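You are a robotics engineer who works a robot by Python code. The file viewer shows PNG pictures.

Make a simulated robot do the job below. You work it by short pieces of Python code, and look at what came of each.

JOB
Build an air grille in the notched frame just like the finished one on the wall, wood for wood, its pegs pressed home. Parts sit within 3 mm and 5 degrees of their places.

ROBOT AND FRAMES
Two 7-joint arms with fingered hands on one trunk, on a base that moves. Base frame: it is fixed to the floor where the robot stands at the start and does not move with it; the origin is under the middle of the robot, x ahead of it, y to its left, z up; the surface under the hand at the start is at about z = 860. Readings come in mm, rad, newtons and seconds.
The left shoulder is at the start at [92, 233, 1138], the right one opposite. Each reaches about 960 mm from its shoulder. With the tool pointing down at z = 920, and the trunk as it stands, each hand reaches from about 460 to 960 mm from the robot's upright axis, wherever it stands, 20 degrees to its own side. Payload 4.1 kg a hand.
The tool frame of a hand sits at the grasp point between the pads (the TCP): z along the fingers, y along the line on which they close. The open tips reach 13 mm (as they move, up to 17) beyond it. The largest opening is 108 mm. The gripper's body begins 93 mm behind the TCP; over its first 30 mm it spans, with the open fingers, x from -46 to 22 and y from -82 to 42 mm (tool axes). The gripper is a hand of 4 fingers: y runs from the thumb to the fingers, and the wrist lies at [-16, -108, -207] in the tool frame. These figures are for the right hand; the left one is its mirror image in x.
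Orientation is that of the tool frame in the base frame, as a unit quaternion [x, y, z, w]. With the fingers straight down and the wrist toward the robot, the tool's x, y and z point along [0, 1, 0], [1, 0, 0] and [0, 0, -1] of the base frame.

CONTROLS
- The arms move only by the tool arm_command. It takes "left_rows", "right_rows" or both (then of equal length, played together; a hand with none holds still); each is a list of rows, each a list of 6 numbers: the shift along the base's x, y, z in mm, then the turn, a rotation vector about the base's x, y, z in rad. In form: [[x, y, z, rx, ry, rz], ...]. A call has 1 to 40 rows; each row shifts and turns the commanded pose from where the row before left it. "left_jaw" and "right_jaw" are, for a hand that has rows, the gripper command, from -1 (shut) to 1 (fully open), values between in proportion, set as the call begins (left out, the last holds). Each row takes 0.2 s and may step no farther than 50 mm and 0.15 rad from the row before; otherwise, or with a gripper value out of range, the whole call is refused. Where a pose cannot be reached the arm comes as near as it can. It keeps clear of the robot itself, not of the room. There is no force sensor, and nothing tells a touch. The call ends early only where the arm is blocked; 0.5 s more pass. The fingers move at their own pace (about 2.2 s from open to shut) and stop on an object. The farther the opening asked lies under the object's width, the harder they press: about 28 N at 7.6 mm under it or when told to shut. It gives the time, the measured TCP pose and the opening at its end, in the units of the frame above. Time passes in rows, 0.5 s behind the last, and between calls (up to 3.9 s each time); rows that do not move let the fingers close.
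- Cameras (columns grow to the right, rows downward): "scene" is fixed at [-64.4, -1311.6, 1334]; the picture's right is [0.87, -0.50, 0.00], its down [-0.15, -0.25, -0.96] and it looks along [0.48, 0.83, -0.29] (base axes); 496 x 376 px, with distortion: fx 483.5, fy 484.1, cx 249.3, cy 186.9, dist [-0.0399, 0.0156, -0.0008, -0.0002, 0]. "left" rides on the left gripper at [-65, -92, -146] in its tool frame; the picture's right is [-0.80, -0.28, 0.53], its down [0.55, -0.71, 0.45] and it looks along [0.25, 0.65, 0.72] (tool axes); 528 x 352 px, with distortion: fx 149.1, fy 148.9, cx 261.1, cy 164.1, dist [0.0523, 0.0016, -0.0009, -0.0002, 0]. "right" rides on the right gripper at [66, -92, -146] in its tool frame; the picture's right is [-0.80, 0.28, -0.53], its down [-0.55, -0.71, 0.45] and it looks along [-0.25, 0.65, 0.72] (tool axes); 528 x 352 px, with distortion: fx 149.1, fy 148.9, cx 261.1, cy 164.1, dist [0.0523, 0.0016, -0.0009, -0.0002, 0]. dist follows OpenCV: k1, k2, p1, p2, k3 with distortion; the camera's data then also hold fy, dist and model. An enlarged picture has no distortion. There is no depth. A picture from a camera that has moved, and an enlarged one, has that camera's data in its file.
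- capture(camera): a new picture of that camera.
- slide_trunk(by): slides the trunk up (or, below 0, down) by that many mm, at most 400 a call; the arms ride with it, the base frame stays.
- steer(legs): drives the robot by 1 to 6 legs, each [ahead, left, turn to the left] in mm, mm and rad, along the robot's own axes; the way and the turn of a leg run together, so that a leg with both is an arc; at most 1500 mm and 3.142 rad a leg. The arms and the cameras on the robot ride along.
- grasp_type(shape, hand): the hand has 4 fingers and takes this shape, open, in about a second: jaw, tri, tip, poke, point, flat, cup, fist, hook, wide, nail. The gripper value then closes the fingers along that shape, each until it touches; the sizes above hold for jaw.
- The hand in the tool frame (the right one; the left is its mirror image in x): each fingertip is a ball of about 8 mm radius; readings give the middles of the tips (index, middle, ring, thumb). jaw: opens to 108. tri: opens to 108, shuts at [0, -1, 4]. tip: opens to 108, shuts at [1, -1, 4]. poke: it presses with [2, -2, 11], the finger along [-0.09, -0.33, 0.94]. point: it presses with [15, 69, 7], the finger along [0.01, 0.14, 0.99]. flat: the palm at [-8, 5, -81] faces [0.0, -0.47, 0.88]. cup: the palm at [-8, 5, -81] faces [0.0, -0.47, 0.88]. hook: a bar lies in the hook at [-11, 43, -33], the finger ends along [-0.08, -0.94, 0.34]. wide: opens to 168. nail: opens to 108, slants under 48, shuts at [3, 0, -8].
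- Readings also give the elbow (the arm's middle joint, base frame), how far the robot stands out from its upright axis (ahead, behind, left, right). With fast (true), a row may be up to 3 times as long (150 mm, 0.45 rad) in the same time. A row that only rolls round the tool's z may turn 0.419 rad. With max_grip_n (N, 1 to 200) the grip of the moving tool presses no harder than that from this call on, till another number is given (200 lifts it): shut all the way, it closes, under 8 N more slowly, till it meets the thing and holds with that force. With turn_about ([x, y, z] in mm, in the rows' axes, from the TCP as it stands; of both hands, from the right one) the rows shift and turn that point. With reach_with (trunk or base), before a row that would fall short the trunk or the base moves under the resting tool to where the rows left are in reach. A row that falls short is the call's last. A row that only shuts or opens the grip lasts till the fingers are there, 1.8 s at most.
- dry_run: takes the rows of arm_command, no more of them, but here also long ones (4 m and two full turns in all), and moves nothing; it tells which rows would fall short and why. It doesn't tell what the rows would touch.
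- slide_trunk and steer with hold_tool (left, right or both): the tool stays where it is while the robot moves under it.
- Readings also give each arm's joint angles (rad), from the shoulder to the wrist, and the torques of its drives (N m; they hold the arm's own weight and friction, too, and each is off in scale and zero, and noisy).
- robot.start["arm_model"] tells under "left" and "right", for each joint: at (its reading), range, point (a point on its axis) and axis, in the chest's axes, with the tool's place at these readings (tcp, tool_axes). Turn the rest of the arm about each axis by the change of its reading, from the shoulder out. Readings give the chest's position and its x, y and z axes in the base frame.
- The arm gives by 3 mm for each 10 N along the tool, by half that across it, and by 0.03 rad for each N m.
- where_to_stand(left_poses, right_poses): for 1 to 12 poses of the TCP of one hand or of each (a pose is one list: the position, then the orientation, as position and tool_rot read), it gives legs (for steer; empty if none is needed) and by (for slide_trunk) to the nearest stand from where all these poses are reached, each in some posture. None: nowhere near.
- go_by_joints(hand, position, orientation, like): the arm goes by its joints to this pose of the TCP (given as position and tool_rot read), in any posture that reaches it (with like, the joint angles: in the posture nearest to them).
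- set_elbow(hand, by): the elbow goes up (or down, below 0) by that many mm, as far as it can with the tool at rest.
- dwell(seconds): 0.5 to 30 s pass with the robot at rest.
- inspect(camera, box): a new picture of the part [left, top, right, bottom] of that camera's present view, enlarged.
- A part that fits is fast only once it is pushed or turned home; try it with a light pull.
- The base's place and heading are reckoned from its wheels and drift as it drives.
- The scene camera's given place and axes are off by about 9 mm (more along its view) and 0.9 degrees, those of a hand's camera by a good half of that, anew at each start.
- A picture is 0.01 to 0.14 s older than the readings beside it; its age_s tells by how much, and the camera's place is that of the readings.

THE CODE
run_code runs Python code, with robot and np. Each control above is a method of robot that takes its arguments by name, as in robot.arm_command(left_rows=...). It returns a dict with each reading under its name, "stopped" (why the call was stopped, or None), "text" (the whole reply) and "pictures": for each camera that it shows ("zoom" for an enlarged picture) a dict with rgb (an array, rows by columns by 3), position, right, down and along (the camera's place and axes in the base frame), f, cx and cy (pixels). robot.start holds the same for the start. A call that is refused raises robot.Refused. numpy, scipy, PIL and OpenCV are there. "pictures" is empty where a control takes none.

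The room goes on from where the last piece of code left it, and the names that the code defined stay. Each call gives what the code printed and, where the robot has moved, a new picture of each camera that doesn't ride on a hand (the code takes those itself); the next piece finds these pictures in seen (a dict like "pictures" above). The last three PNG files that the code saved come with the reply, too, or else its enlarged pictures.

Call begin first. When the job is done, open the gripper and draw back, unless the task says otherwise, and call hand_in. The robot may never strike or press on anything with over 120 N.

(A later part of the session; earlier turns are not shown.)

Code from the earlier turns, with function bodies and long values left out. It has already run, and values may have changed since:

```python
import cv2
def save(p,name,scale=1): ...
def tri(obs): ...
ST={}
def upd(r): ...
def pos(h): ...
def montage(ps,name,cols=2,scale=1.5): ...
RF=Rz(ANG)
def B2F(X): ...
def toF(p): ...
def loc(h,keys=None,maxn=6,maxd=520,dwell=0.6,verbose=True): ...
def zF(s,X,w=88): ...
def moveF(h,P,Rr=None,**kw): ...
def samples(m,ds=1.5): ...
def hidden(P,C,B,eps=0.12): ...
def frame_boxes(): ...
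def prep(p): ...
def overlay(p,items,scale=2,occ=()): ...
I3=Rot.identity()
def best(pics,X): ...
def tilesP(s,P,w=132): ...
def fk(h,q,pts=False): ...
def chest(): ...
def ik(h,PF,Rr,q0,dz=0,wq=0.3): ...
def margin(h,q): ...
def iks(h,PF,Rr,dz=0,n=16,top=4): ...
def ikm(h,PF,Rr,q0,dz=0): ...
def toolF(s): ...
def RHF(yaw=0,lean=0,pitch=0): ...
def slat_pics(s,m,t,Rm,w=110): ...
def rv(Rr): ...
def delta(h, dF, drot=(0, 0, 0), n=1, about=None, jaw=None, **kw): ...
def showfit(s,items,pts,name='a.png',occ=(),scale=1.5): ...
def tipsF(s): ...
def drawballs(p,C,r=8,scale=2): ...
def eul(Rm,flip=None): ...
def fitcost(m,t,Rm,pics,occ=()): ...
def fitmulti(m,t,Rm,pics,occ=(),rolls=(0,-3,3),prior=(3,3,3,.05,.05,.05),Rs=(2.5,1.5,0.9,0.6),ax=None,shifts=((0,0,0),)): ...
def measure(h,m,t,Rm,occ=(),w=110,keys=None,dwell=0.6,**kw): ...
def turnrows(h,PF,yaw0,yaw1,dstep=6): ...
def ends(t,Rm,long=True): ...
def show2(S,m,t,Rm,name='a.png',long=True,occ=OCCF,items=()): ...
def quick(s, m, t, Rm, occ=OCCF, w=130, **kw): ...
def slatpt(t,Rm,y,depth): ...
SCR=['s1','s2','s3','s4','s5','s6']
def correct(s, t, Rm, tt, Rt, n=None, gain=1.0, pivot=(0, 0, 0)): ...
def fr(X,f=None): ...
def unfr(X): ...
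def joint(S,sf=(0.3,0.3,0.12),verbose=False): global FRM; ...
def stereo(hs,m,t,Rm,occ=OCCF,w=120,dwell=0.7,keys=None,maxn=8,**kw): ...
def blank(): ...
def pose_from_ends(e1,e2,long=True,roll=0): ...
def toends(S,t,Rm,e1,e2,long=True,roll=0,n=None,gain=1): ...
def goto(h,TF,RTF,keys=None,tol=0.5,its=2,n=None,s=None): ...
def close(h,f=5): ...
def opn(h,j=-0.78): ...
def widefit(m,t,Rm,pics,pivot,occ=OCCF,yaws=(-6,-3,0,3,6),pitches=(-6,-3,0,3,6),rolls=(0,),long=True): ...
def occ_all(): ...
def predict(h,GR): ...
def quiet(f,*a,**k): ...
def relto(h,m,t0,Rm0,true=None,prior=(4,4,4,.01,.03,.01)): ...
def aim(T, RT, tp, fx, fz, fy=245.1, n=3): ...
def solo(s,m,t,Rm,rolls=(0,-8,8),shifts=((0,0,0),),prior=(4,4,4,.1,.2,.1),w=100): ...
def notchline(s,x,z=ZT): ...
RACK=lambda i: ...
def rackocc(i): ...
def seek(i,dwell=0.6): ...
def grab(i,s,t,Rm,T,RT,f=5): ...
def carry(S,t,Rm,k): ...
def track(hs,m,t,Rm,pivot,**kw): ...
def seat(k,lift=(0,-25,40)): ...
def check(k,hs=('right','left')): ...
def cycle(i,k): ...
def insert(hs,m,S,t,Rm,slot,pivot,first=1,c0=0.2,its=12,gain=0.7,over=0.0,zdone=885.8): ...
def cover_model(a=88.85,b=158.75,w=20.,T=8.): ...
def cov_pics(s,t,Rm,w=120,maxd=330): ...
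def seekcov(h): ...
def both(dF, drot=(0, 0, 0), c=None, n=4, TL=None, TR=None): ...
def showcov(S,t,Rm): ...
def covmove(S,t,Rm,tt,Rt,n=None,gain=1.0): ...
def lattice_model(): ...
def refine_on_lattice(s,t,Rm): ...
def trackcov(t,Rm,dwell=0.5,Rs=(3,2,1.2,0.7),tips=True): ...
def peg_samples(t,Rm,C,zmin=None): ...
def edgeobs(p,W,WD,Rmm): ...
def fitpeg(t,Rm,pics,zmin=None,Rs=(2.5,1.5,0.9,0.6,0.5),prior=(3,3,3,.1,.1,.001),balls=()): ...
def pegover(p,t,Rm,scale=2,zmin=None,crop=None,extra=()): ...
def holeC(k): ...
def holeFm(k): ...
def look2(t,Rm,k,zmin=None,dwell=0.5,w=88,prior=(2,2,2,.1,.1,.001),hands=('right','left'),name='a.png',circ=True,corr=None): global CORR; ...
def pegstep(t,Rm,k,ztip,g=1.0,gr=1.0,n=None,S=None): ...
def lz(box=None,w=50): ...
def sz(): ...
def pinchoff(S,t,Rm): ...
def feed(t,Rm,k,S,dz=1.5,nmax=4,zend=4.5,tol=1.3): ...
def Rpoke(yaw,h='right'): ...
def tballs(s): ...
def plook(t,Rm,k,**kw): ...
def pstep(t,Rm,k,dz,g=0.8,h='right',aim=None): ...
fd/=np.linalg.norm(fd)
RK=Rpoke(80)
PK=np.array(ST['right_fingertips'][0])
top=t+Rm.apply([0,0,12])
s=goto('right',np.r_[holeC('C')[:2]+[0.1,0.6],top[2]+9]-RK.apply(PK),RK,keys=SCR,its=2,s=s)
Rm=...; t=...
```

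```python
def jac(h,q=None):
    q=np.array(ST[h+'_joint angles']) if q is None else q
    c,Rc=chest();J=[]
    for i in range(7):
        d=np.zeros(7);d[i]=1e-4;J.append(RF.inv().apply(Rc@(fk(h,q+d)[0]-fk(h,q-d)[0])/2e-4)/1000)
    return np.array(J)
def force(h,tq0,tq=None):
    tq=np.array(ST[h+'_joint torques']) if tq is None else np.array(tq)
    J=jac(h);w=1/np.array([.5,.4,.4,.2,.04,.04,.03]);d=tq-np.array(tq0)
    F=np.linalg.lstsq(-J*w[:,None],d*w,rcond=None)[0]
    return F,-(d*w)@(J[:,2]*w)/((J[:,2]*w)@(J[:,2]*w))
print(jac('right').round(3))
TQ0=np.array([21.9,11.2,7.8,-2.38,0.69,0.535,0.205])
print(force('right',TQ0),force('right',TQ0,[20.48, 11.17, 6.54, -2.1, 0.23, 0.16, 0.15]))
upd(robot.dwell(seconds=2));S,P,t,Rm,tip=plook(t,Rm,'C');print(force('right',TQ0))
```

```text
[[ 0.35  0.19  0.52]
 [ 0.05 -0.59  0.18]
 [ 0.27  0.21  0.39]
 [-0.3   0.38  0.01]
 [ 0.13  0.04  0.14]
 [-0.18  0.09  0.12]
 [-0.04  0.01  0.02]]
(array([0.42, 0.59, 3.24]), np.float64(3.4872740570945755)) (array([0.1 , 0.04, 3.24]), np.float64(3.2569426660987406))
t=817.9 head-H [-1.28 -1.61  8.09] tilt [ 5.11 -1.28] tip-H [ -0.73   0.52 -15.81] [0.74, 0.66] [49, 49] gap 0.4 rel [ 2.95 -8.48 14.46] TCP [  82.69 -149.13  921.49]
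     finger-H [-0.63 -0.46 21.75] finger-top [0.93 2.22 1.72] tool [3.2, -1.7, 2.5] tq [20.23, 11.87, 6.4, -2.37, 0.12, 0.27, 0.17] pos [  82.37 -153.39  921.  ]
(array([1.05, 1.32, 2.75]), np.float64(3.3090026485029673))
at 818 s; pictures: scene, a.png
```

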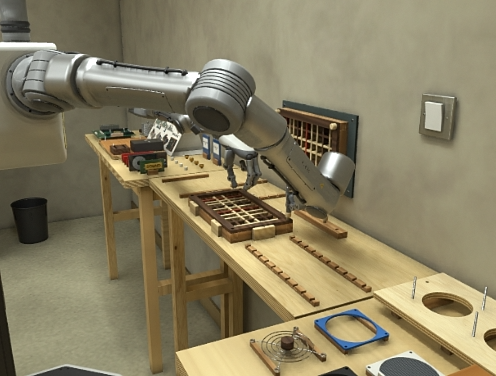

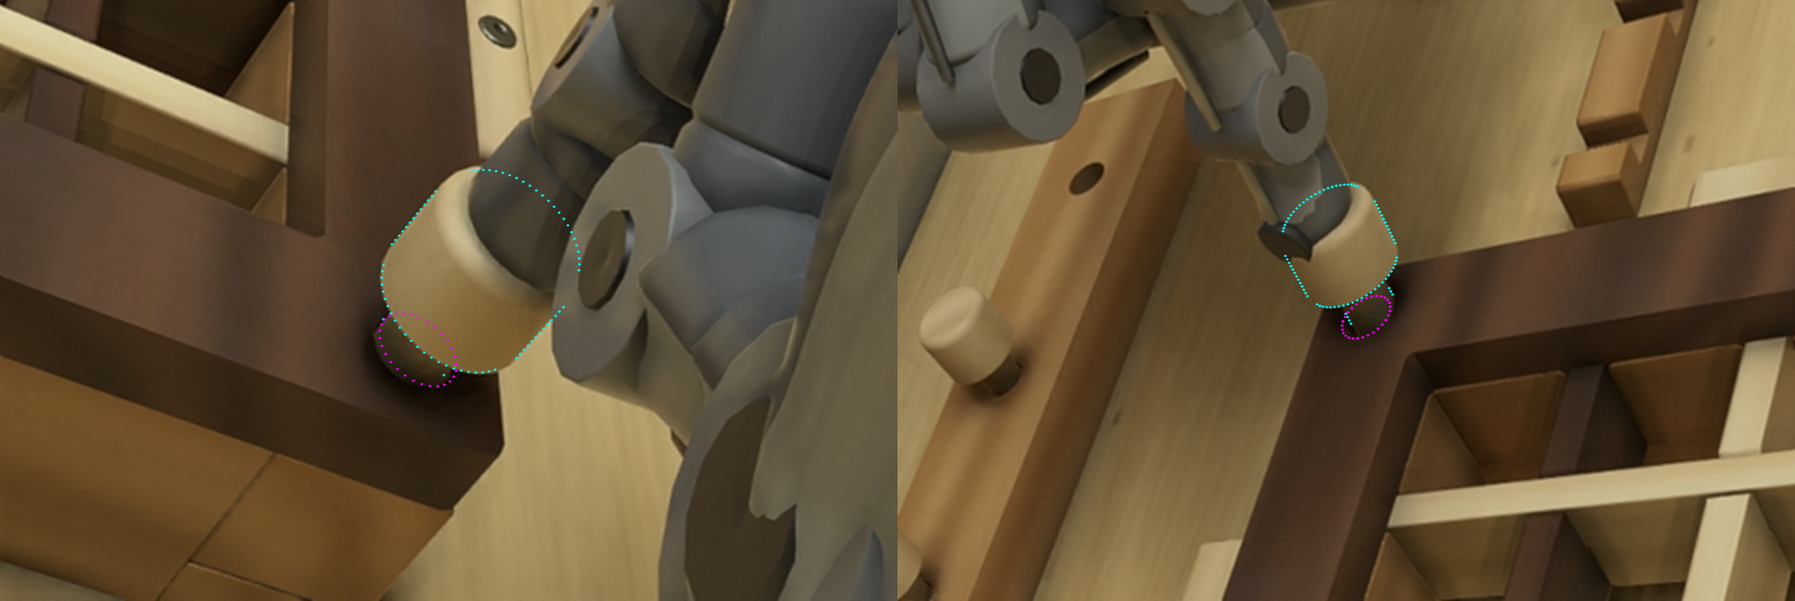

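```python
delta('right',[0,0,12],n=3);delta('right',[0,0,25],n=2)
S,P,t,Rm,tip=plook(t,I3,'C');tpeg,Rpeg=t.copy(),Rm
upd(robot.grasp_type(shape='fist',hand='right'));upd(robot.dwell(seconds=1));print(ST['right_fingertips'],ST['right_finger_gap'])
RKf=RHF(80)
moveF('right',[79,-160,940],RF*RKf,step=15,rstep=0.1)
S=[loc(h,dwell=0.5,verbose=False,keys=SCR) for h in ('right','left')];T,RT=toolF(S[0]);print(T,rv(RT*RKf.inv()))
K=T+RT.apply([-5,15,-30])
P=[zF(S[0],K,170),zF(S[1],K,80)]
z=robot.inspect(camera='scene',box=[255,165,335,225])['pictures']['zoom'];save(z,'c.png',2)
save(P[0],'a.png',2);save(P[1],'b.png',2)
```

```text
t=820.4 head-H [-0.68 -0.69  8.55] tilt [-0.5  -2.18] tip-H [  0.23  -0.9  -15.43] [0.58, 0.62] [75, 79] gap 0.4 rel [  0.97 -20.6   47.51] TCP [  83.47 -150.46  957.14]
     finger-H [ 0.61 -2.17 57.55] finger-top [ 1.75 -1.58 37.01] tool [2.7, -1.9, 2.2] tq [21.28, 10.56, 8.74, -2.53, 0.77, 0.56, 0.21] pos [  83.17 -152.12  956.6 ]
[[8.1, 14.8, -18.1], [-10.8, -8.7, -61.1], [-27.5, -10.6, -68.1], [9.3, 21.9, -31.3]] 0.4
right at [ 615.4 -349.8  939.9] err [-1.51 -0.29 -0.1 ] rot err deg [-0.11  0.01 -0.32] gap 0.4
[  78.47 -159.35  940.  ] [-0.32  0.1  -0.29]
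at 826 s; pictures: scene, c.png, a.png, b.png
```

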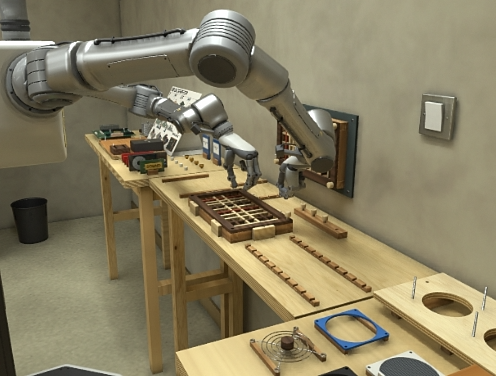

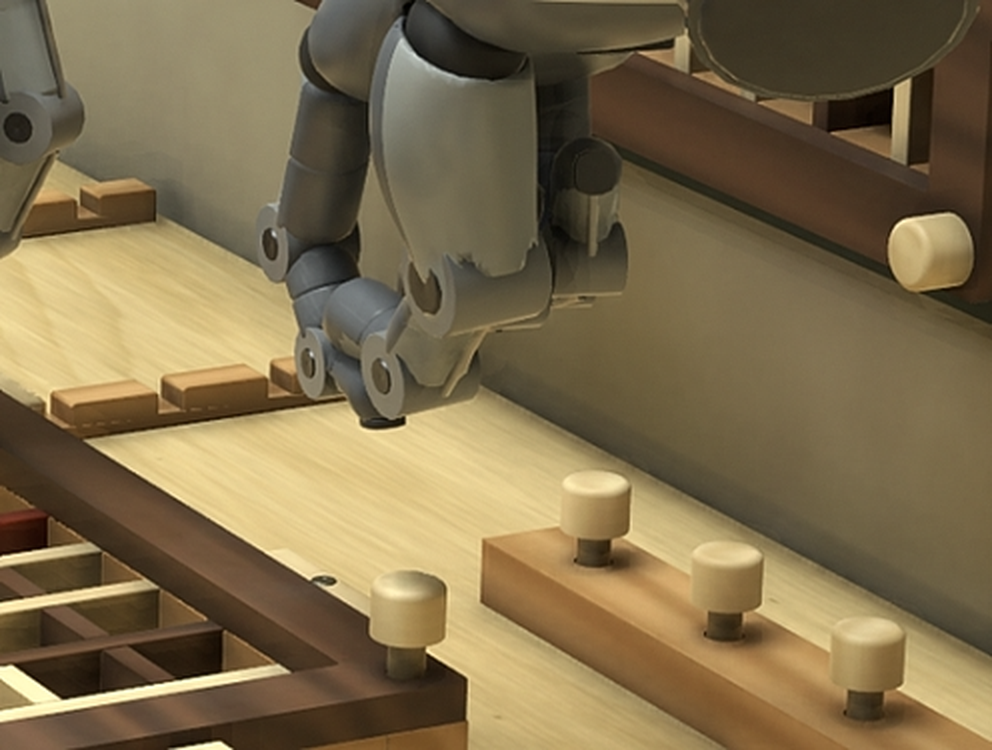

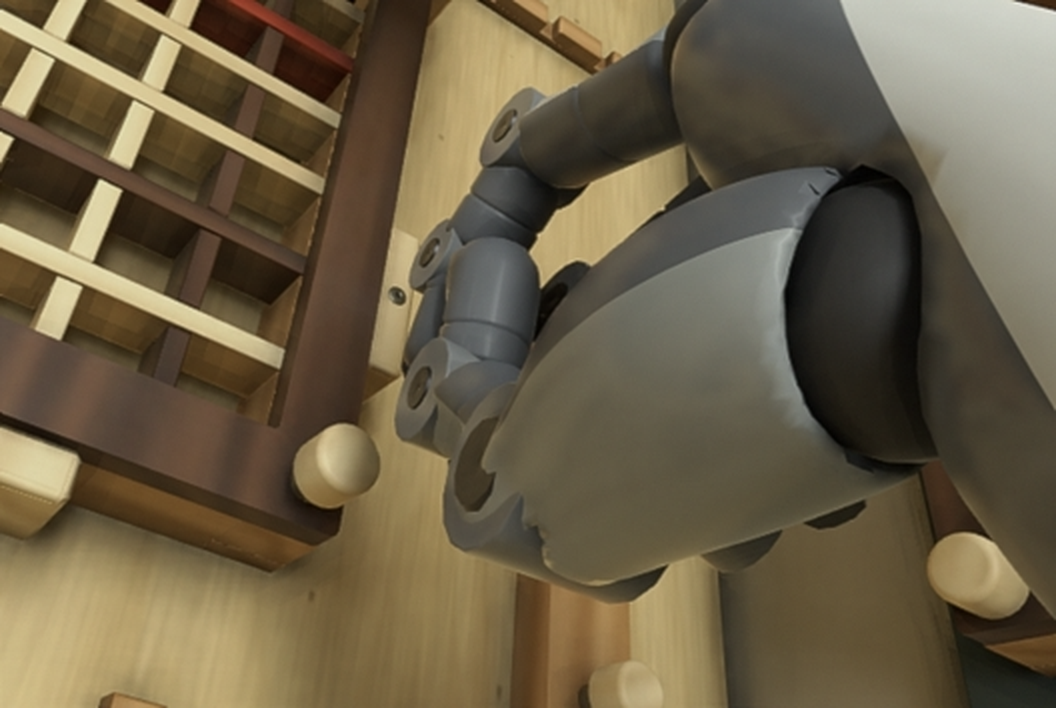

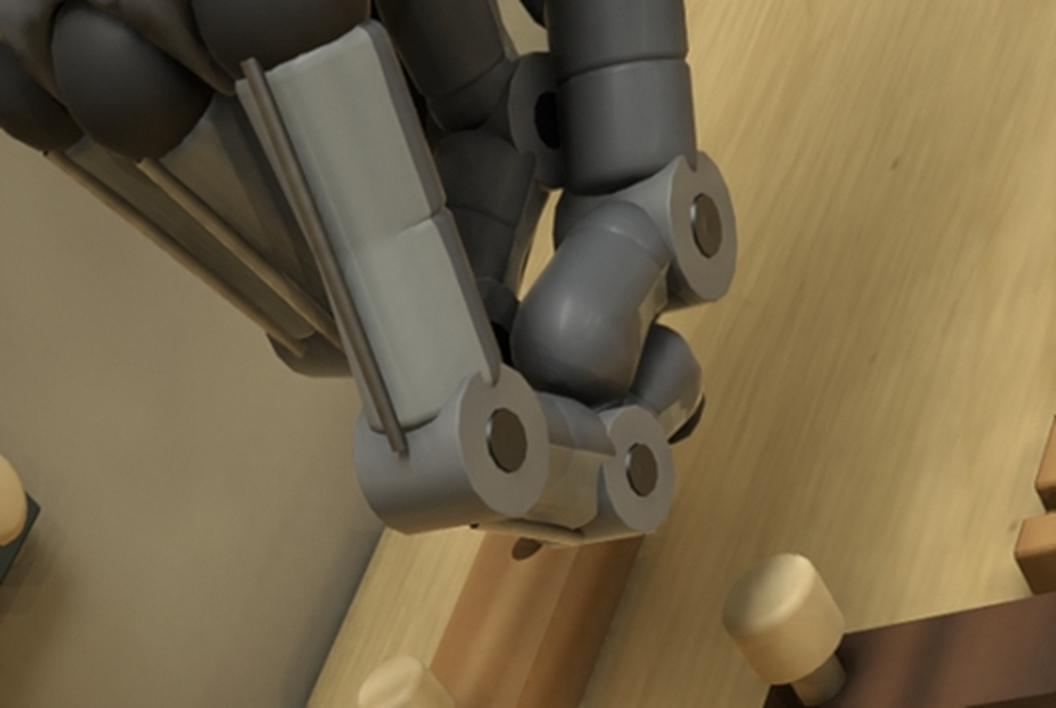

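```python
delta('right',[0,0,25],n=2)
upd(robot.grasp_type(shape='jaw',hand='right'));upd(robot.dwell(seconds=1));print(ST['right_fingertips'],ST['right_finger_gap'])
upd(robot.grasp_type(shape='fist',hand='right'));upd(robot.dwell(seconds=1.5));print(ST['right_fingertips'],ST['right_finger_gap'])
delta('right',[0,0,-25],n=2)
S=[loc(h,dwell=0.5,verbose=False,keys=SCR) for h in ('right','left')];T,RT=toolF(S[0]);print(T,rv(RT*RKf.inv()),ST['right_fingertips'])
K=T+RT.apply([-5,15,-30])
P=[zF(S[0],K,170),zF(S[1],K,80)]
z=robot.inspect(camera='scene',box=[255,165,335,225])['pictures']['zoom'];save(z,'c.png',2)
save(P[0],'a.png',2);save(P[1],'b.png',2)
```

```text
[[9.7, 61.6, 3.6], [-10.3, 61.6, 3.7], [-28.1, 62.2, -0.9], [-7.3, -61.3, 2.0]] 105.6
[[8.2, 14.2, -16.5], [-11.4, -7.9, -61.9], [-26.8, -10.2, -67.8], [9.1, 21.1, -30.0]] 0.0
[  77.45 -159.32  941.07] [-0.29  0.12 -0.3 ] [[7.7, 13.9, -17.0], [-11.0, -6.6, -62.0], [-26.8, -10.2, -67.8], [9.1, 21.1, -30.0]]
at 833 s; pictures: scene, c.png, a.png, b.png
```

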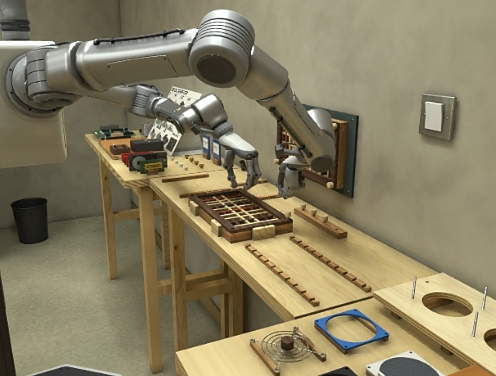

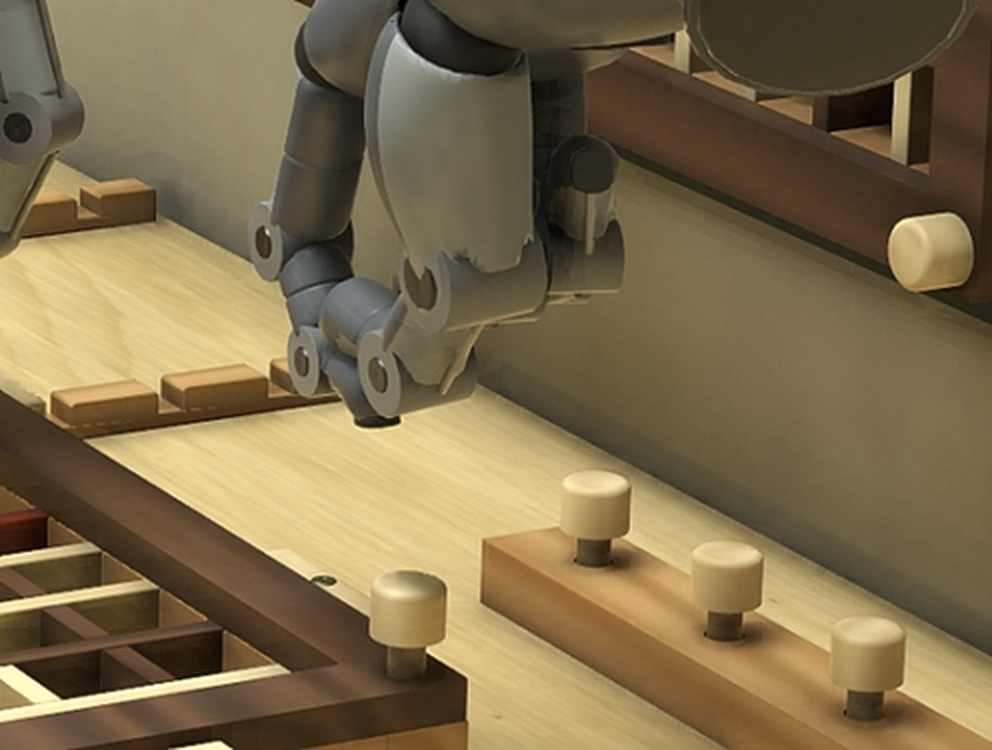

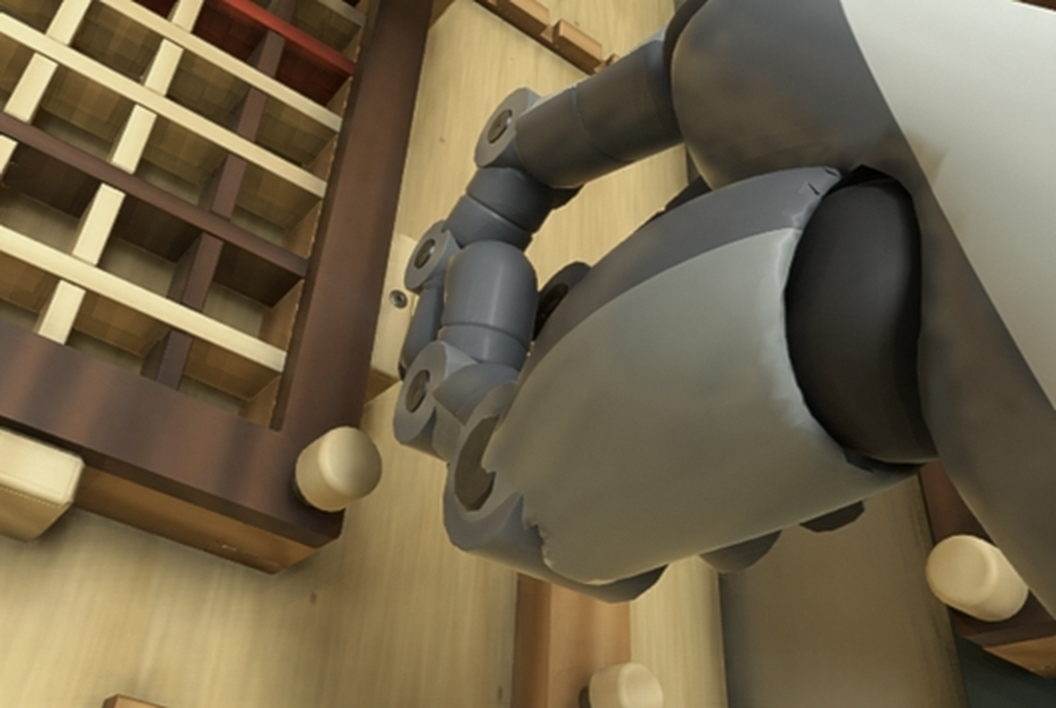

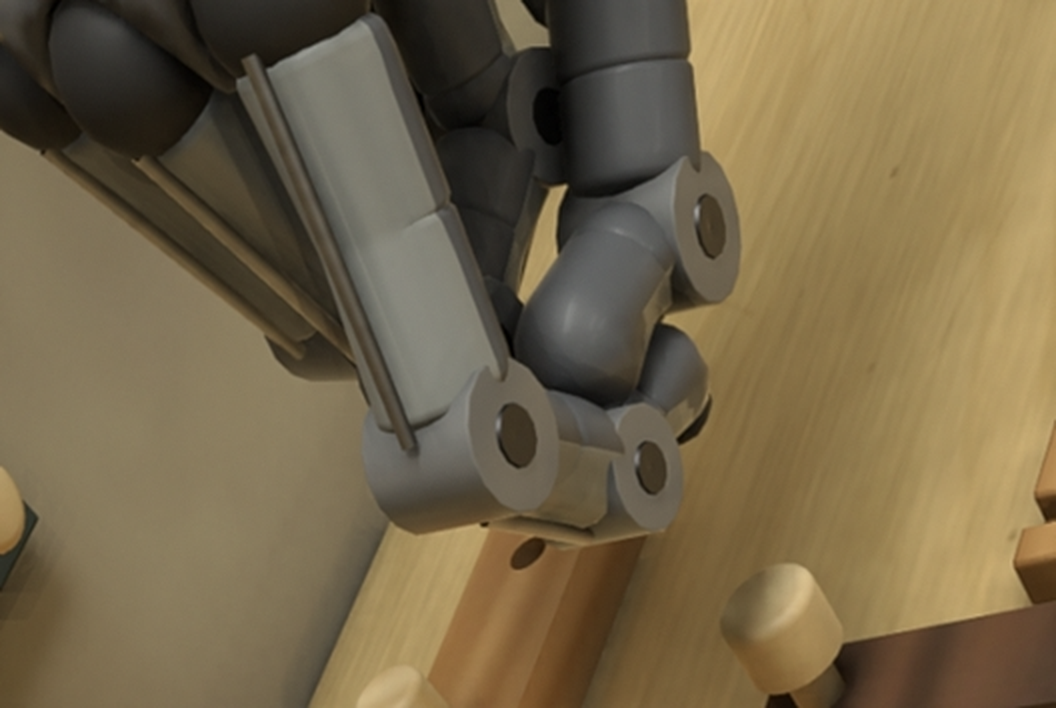

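```python
def tl(X): return RT.inv().apply(np.array(X)-T)
for nm,a,b in(('PIP',(500,125),(517,434)),('DIP',(428,253),(650,466)),('thumbIP',(420,389),(709,226))):
    r=tri([(P[0],(np.array(a)+.5)/2-.5),(P[1],(np.array(b)+.5)/2-.5)]);X=r[0] if isinstance(r,tuple) else r;print(nm,tl(X),r)
tt=tipsF(S[0])
montage([drawballs(p_,tt[[0,3]],r=7) for p_ in P],'a.png',2,0.85)
```

```text
PIP [ 21.87  45.88 -42.54] (array([  64.22, -110.05,  983.39]), [0.1638892909887749, 0.16388929098870458])
DIP [ 18.32  29.18 -21.14] (array([  64.69, -127.22,  962.08]), [0.3658882463071239, 0.36588824630723393])
thumbIP [ 13.92  -4.76 -27.96] (array([  62.96, -161.36,  969.08]), [0.24086584247124923, 0.24086584247112658])
at 833 s; pictures: a.png
```

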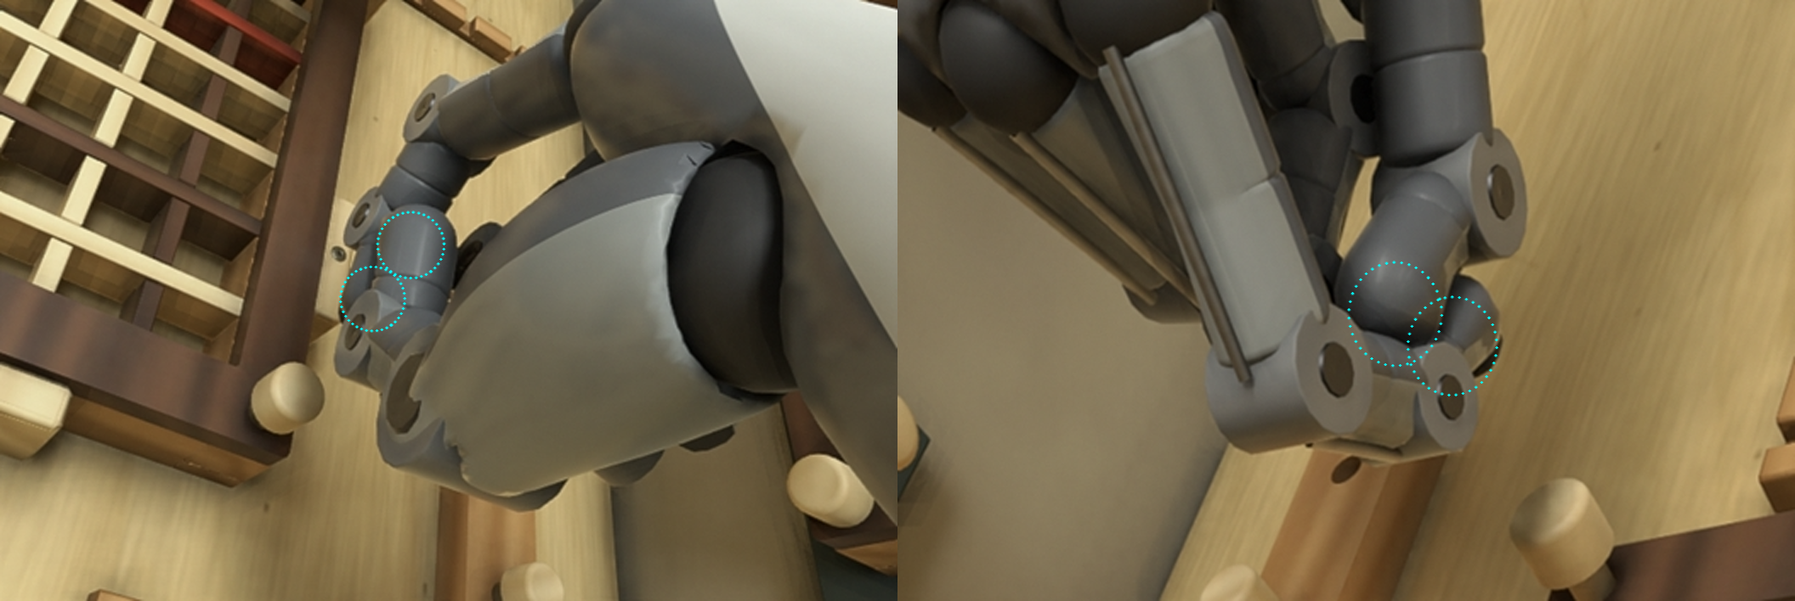

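```python
RN=RHF(80,-10)
def NPt(h='right'): return np.array(ST[h+'_fingertips'][0])+[-0.3*(1 if h=='right' else -1),-1.5,7.3]
print(RN.apply([0,0.27,0.96]))
def tballs(s):
    tt=tipsF(s);T,RT=toolF(s);m=np.array([1 if s['h']=='right' else -1,1,1])
    if ST[s['h']+'_shape']=='fist': return [(tt[0],8),(T+RT.apply(m*[9,-4.8,-28]),11),(T+RT.apply(m*[0,-4.8,-28]),11),(T+RT.apply(m*[8,-22,-42]),15)]
    if ST[s['h']+'_shape']=='poke': return [(tt[0],8.5),(tt[0]+RT.apply([0,7,-8]),9),(tt[3],11)]
    return [(tt[3],10),(tt[3]+RT.apply([0,-6,-14]),14),(tt[0],8)]
def nlook(t,Rm,k,**kw):
    S,P,t,Rm=look2(t,Rm,k,circ=False,zmin=897.6,w=70,prior=(1,1,3,.03,.03,.001),**kw);H=holeC(k);h=S[0]['h'];T,RT=toolF(S[0])
    tip=T+RT.apply(NPt(h))+CORR[0];top=t+Rm.apply([0,0,12])
    print('     nail-H',tip-H,'nail-top',tip-top,'tool',ST[h+'_fingertips'][0],'F',force(h,TQ0))
    return S,P,t,Rm,tip
H=holeC('C');top=np.r_[H[:2]+[0,0.3],tpeg[2]+12]
s=goto('right',top+[0,0,12]-RN.apply(NPt()),RN,keys=SCR,its=1,s=S[0])
s=goto('right',top+[0,0,3]-RN.apply(NPt()),RN,keys=SCR,its=1,s=s)
TQ0=np.array(ST['right_joint torques'])
S,P,t,Rm,tip=nlook(tpeg,I3,'C')
def szz(k='C'):
    return robot.inspect(camera='scene',box={'C':[270,198,310,228]}[k])['pictures']['zoom']
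save(szz(),'b.png',1.5)
```

```text
[ 0.02  0.1  -0.99]
  goto right [  85.14 -163.75  921.84] err [ 0.65 -0.3  -0.32] [0.22 0.04 0.19] s3s4s1s5 elbow z 1337.3
  goto right [  83.72 -163.44  913.19] err [-0.76  0.01  0.04] [-0.36 -0.18 -0.34] s3s4s1 elbow z 1327.7
t=836.8 head-H [-0.78 -0.54  8.06] tilt [2.13 0.2 ] tip-H [ -0.86   0.36 -15.92] [0.62, 0.5] [35, 51] gap 0.0 rel [ 7.37 14.25  5.46] TCP [  83.71 -163.47  913.01]
     nail-H [-0.87  0.16 22.82] nail-top [-0.14  1.14  2.77] tool [7.6, 13.9, -16.5] F (array([-0.02, -0.41,  0.55]), np.float64(0.10905969486004531))
at 837 s; pictures: scene, a.png, b.png
```

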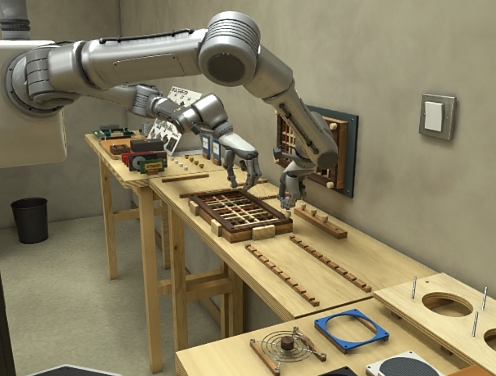

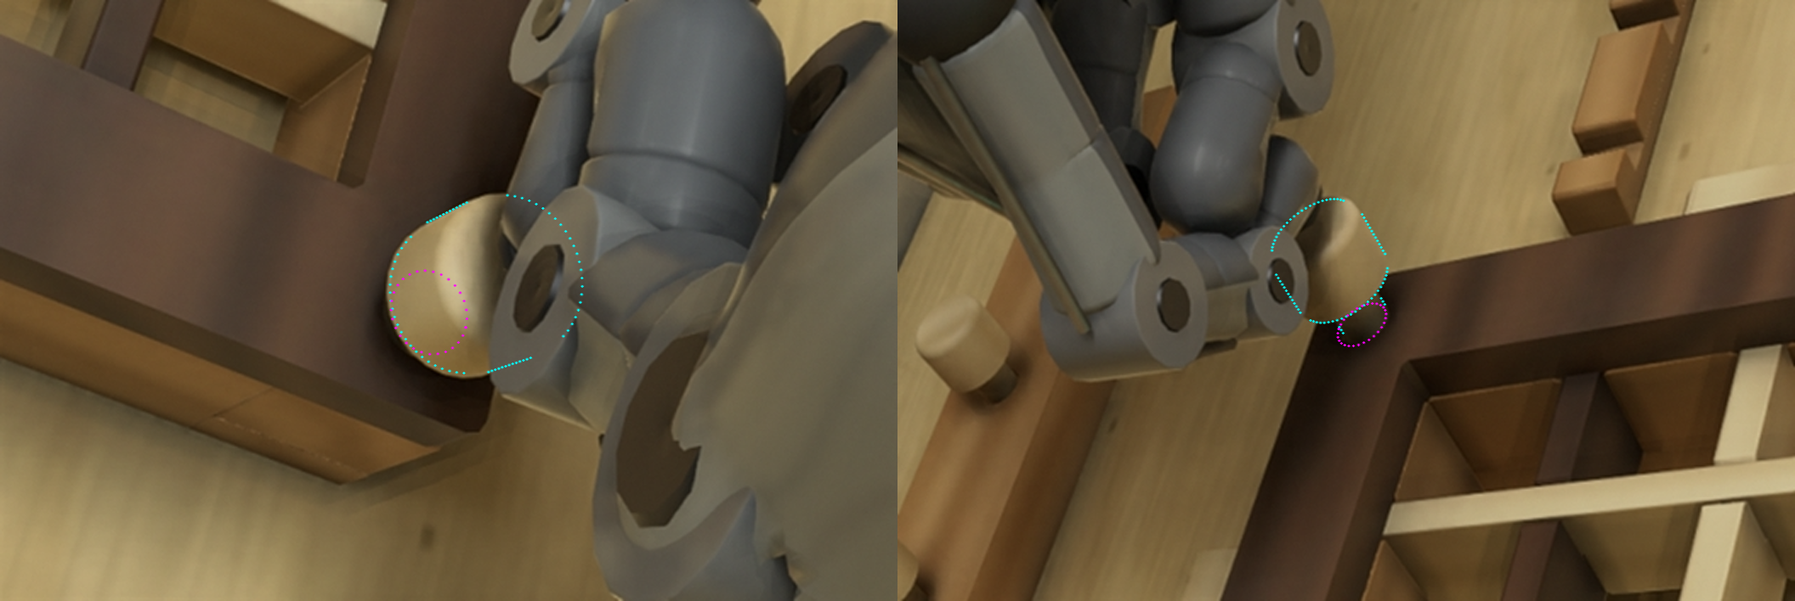

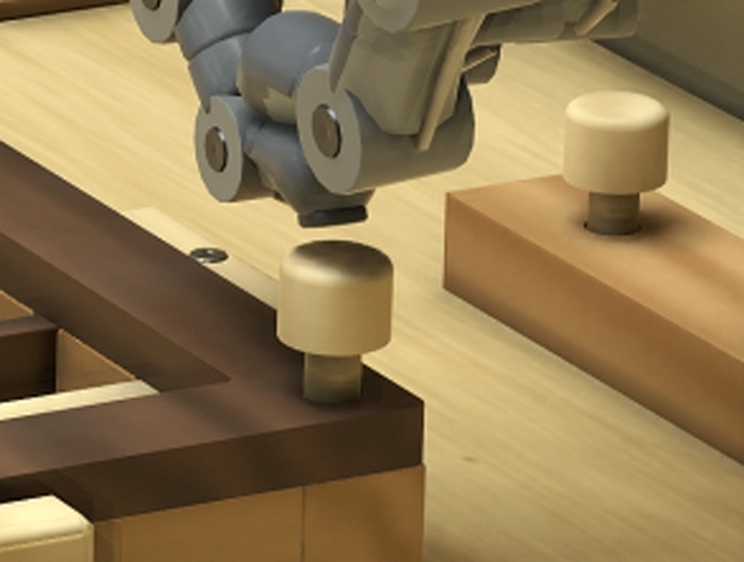

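```python
ims=[]
for dz in (4,2.5,2.5,2.5):
    delta('right',[0,0,-dz],n=2);S,P,t,Rm,tip=nlook(t-[0,0,dz*0.5 if dz<4 else 0],Rm,'C');ims.append(szz())
    if force('right',TQ0)[1]>25: break
montage(ims,'b.png',2,1.3)
```

```text
t=838.2 head-H [-0.77 -0.01  7.96] tilt [3.03 1.57] tip-H [ -1.42   1.26 -16.  ] [0.75, 0.49] [34, 49] gap 0.0 rel [ 7.95 14.16  1.07] TCP [  84.19 -163.74  908.56]
     nail-H [-0.25 -0.95 19.04] nail-top [ 0.19 -0.31 -0.9 ] tool [7.3, 13.0, -17.0] F (array([0.06, 0.22, 0.85]), np.float64(1.1027815560826741))
t=839.6 head-H [-0.72  0.78  7.27] tilt [6.04 5.88] tip-H [ -3.17   3.3  -16.47] [0.73, 0.53] [30, 49] gap 0.0 rel [ 8.2  14.12  1.45] TCP [  84.5 -162.9  908.2]
     nail-H [ 0.05 -0.13 18.71] nail-top [-0.45  0.35 -0.43] tool [7.3, 13.0, -17.0] F (array([-0.04,  0.64,  4.69]), np.float64(5.351464890803299))
t=840.9 head-H [-1.06  0.89  6.68] tilt [6.65 5.38] tip-H [ -3.31   3.66 -17.05] [0.75, 0.5] [28, 46] gap 0.0 rel [ 7.86 13.66  1.01] TCP [  83.88 -162.37  907.06]
     nail-H [-0.56  0.38 17.6 ] nail-top [-0.62  0.88 -0.94] tool [7.3, 13.0, -17.0] F (array([0.99, 0.9 , 8.78]), np.float64(10.062022989539537))
t=842.1 head-H [-0.74  0.75  6.01] tilt [6.46 6.06] tip-H [ -3.27   3.44 -17.71] [0.85, 0.58] [27, 47] gap 0.0 rel [ 7.6  13.2  -0.47] TCP [  83.99 -162.27  904.83]
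     nail-H [-1.46 -1.08 17.82] nail-top [-1.98 -0.48 -0.04] tool [8.0, 10.9, -19.1] F (array([-1.  ,  1.74, 11.79]), np.float64(13.2622199517294))
at 842 s; pictures: scene, a.png, b.png
```

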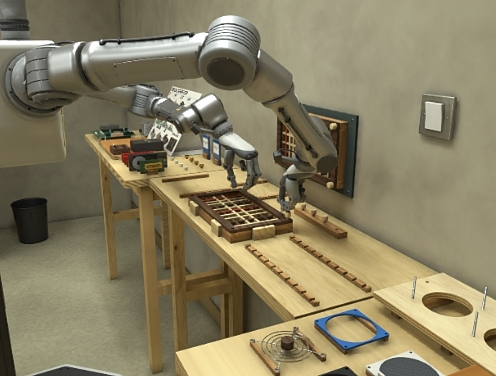

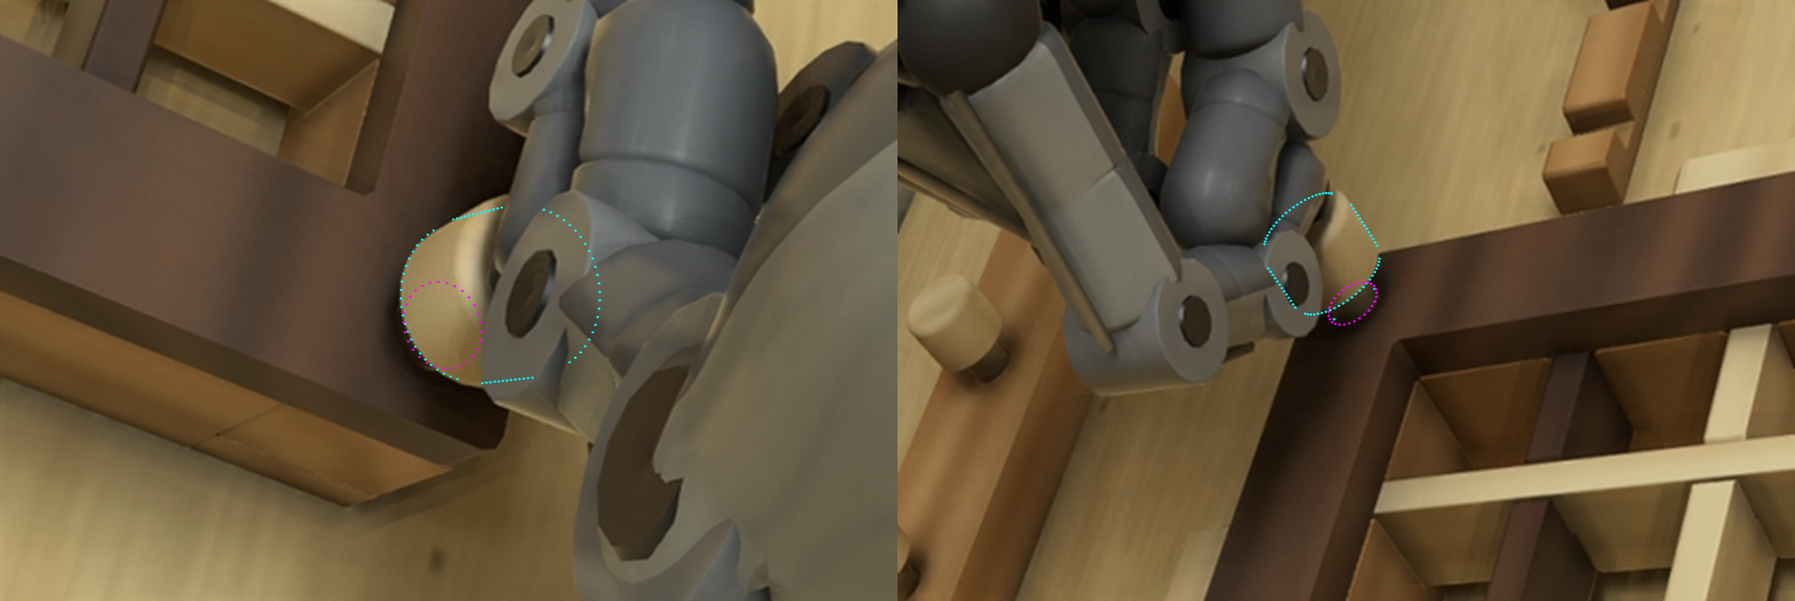

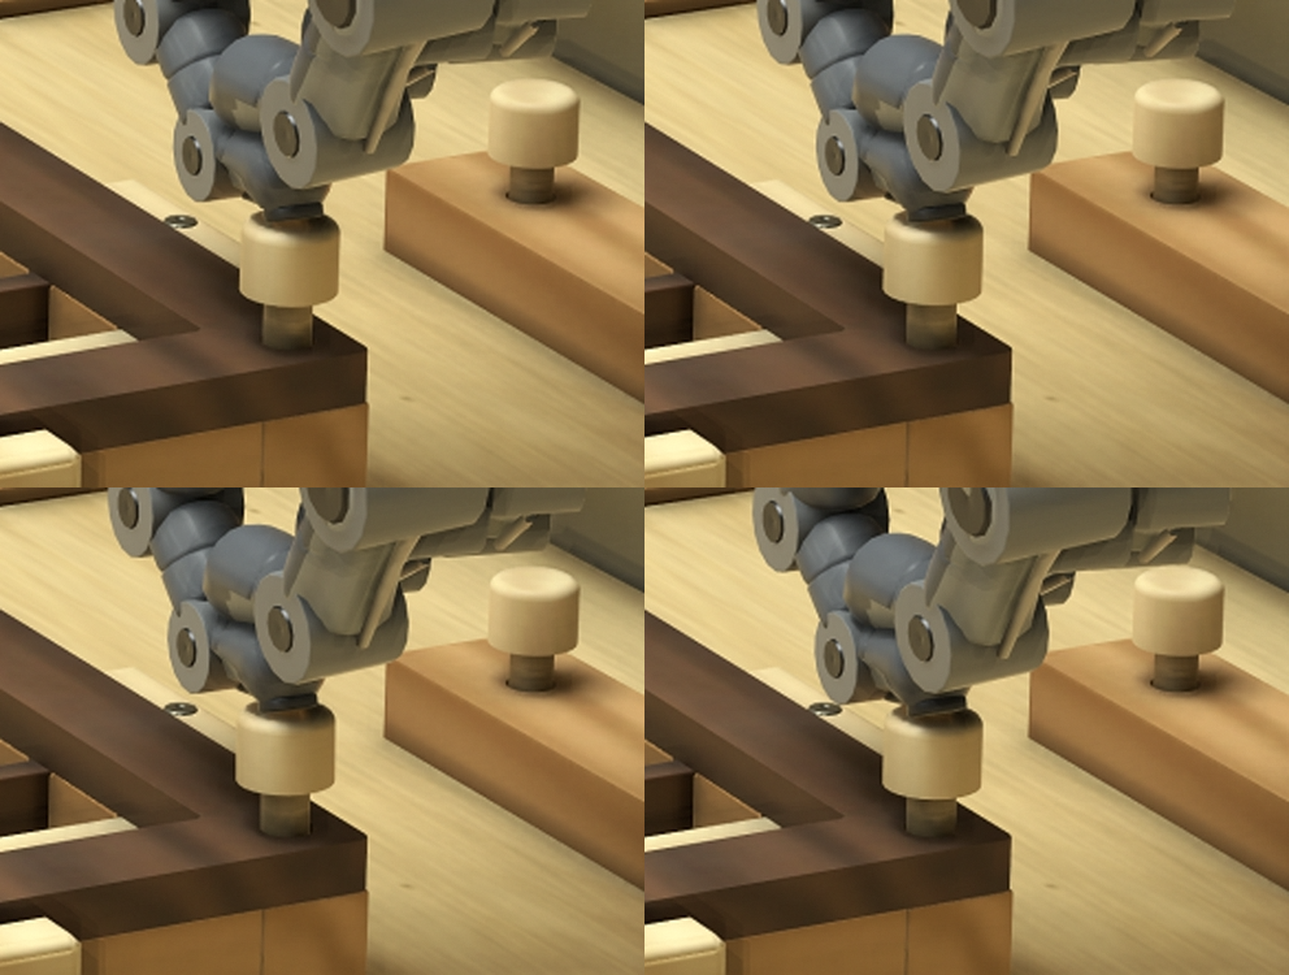

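```python
REF=ims[0]['rgb'].astype(np.float32)
TB=(176,205,270,245) # head's lower edge, left, top, right, bottom
def headshift(z,REF_=None,TB_=None):
    R_=REF if REF_ is None else REF_;B=TB if TB_ is None else TB_
    tpl=R_[B[1]:B[3],B[0]:B[2]];im=z['rgb'].astype(np.float32)[B[1]-15:B[3]+75,B[0]-20:B[2]+20]
    r=cv2.matchTemplate(im,tpl,cv2.TM_CCOEFF_NORMED);i,j=np.unravel_index(r.argmax(),r.shape)
    di=0 if i in(0,r.shape[0]-1) else 0.5*(r[i-1,j]-r[i+1,j])/(r[i-1,j]-2*r[i,j]+r[i+1,j])
    return round((j-20)/4.8,1),round(float(i+di-15)/4.6,2),round(float(r.max()),2)
print([headshift(z) for z in ims])
ims2=[]
for dz in (2.5,2.5,2.5):
    delta('right',[0,0,-dz],n=2);upd(robot.dwell(seconds=0.5));z=szz();ims2.append(z);F=force('right',TQ0)
    print(headshift(z),F,ST['right_fingertips'],B2F(pos('right')))
    if F[1]>30 or ST['right_fingertips'][0][1]<3: break
montage(ims2,'b.png',2,1.3)
```

```text
[(np.float64(0.0), -0.0, 1.0), (np.float64(-0.2), -0.2, 0.99), (np.float64(-0.6), 0.13, 0.97), (np.float64(-0.2), 0.75, 0.94)]
(np.float64(-0.2), 1.04, 0.91) (array([-0.72,  1.47, 12.68]), np.float64(13.962734169576724)) [[8.1, 11.4, -19.1], [-10.9, -6.7, -62.0], [-26.8, -10.2, -67.8], [9.4, 21.0, -30.6]] [  84.59 -162.34  903.3 ]
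(np.float64(0.0), 1.95, 0.64) (array([-0.83,  1.79, 11.18]), np.float64(12.791567722911264)) [[8.5, 10.9, -19.7], [-10.9, -6.7, -62.0], [-26.8, -10.2, -67.8], [8.0, 22.5, -31.0]] [  84.44 -162.96  901.1 ]
(np.float64(-0.2), 2.23, 0.59) (array([-0.8 ,  1.36, 10.96]), np.float64(12.1207453479965)) [[8.2, 10.8, -18.5], [-10.9, -6.7, -62.0], [-26.8, -10.2, -67.8], [8.8, 22.0, -30.5]] [  84.46 -163.16  898.3 ]
at 846 s; pictures: scene, b.png
```

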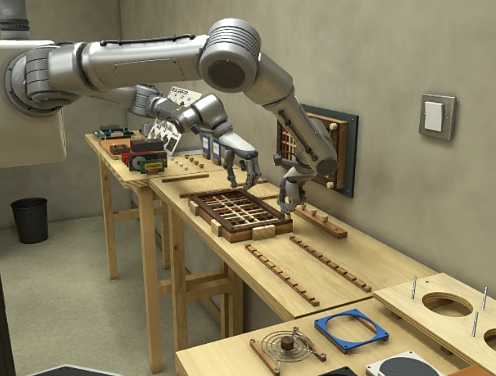

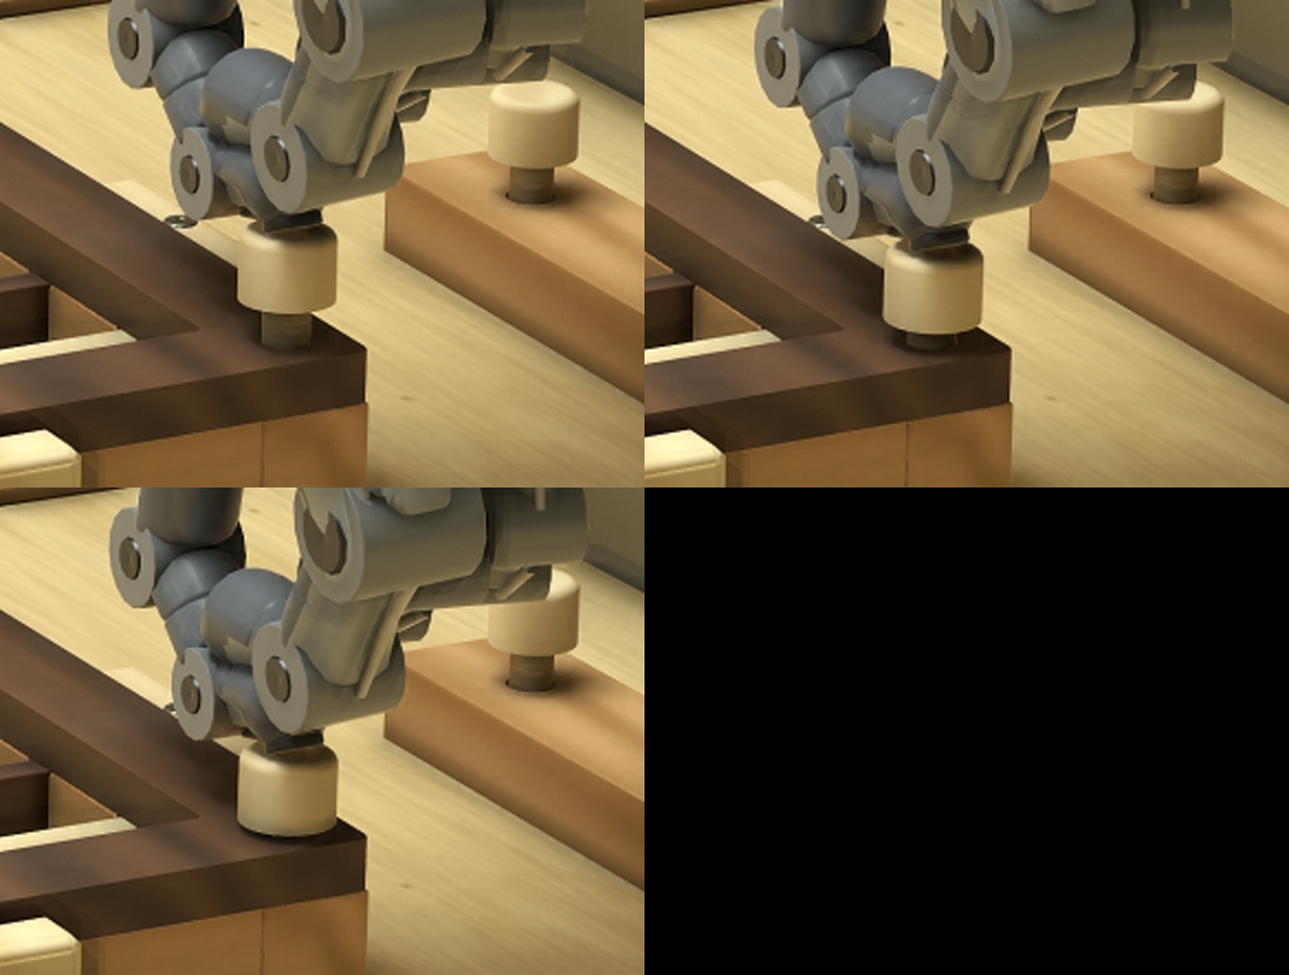

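```python
ims2=[]
for dz in (2.5,2.5,2.0):
    delta('right',[0,0,-dz],n=2);upd(robot.dwell(seconds=0.5));z=szz();ims2.append(z);F=force('right',TQ0)
    print(F,ST['right_fingertips'],B2F(pos('right')))
    if F[1]>24 or ST['right_fingertips'][0][1]<3: break
delta('right',[0,0,14],n=4);delta('right',[0,0,30],n=3);ims2.append(szz())
S,P,t,Rm=look2(H+[-0.7,0,0.2],I3,'C',circ=False,zmin=897.1,w=70,prior=(2,2,2,.03,.03,.001))
montage(ims2,'b.png',2,1.3)
```

```text
(array([-0.2 ,  1.32,  8.83]), np.float64(10.148246728852625)) [[7.3, 8.8, -21.1], [-10.9, -6.7, -62.0], [-26.8, -10.2, -67.8], [10.3, 23.5, -32.8]] [  84.57 -164.55  894.3 ]
(array([ 0.3 ,  0.41, 13.27]), np.float64(13.791694810359122)) [[8.0, 9.2, -21.5], [-10.9, -6.7, -62.0], [-26.8, -10.2, -67.8], [10.1, 22.8, -32.9]] [  84.94 -162.92  895.5 ]
(array([-1.87, -1.15, 17.82]), np.float64(16.032792242572985)) [[8.0, 9.2, -21.5], [-10.9, -6.7, -62.0], [-26.8, -10.2, -67.8], [10.1, 22.8, -32.9]] [  85.1 -162.4  895.1]
t=851.8 head-H [-0.51 -0.27 -0.23] tilt [ 0.26 -0.6 ] tip-H [ -0.26  -0.16 -24.22] [0.77, 0.47] [48, 49] gap 0.0 rel [ 7.97 18.56 30.84] TCP [  84.62 -163.11  930.4 ]
at 852 s; pictures: scene, a.png, b.png
```

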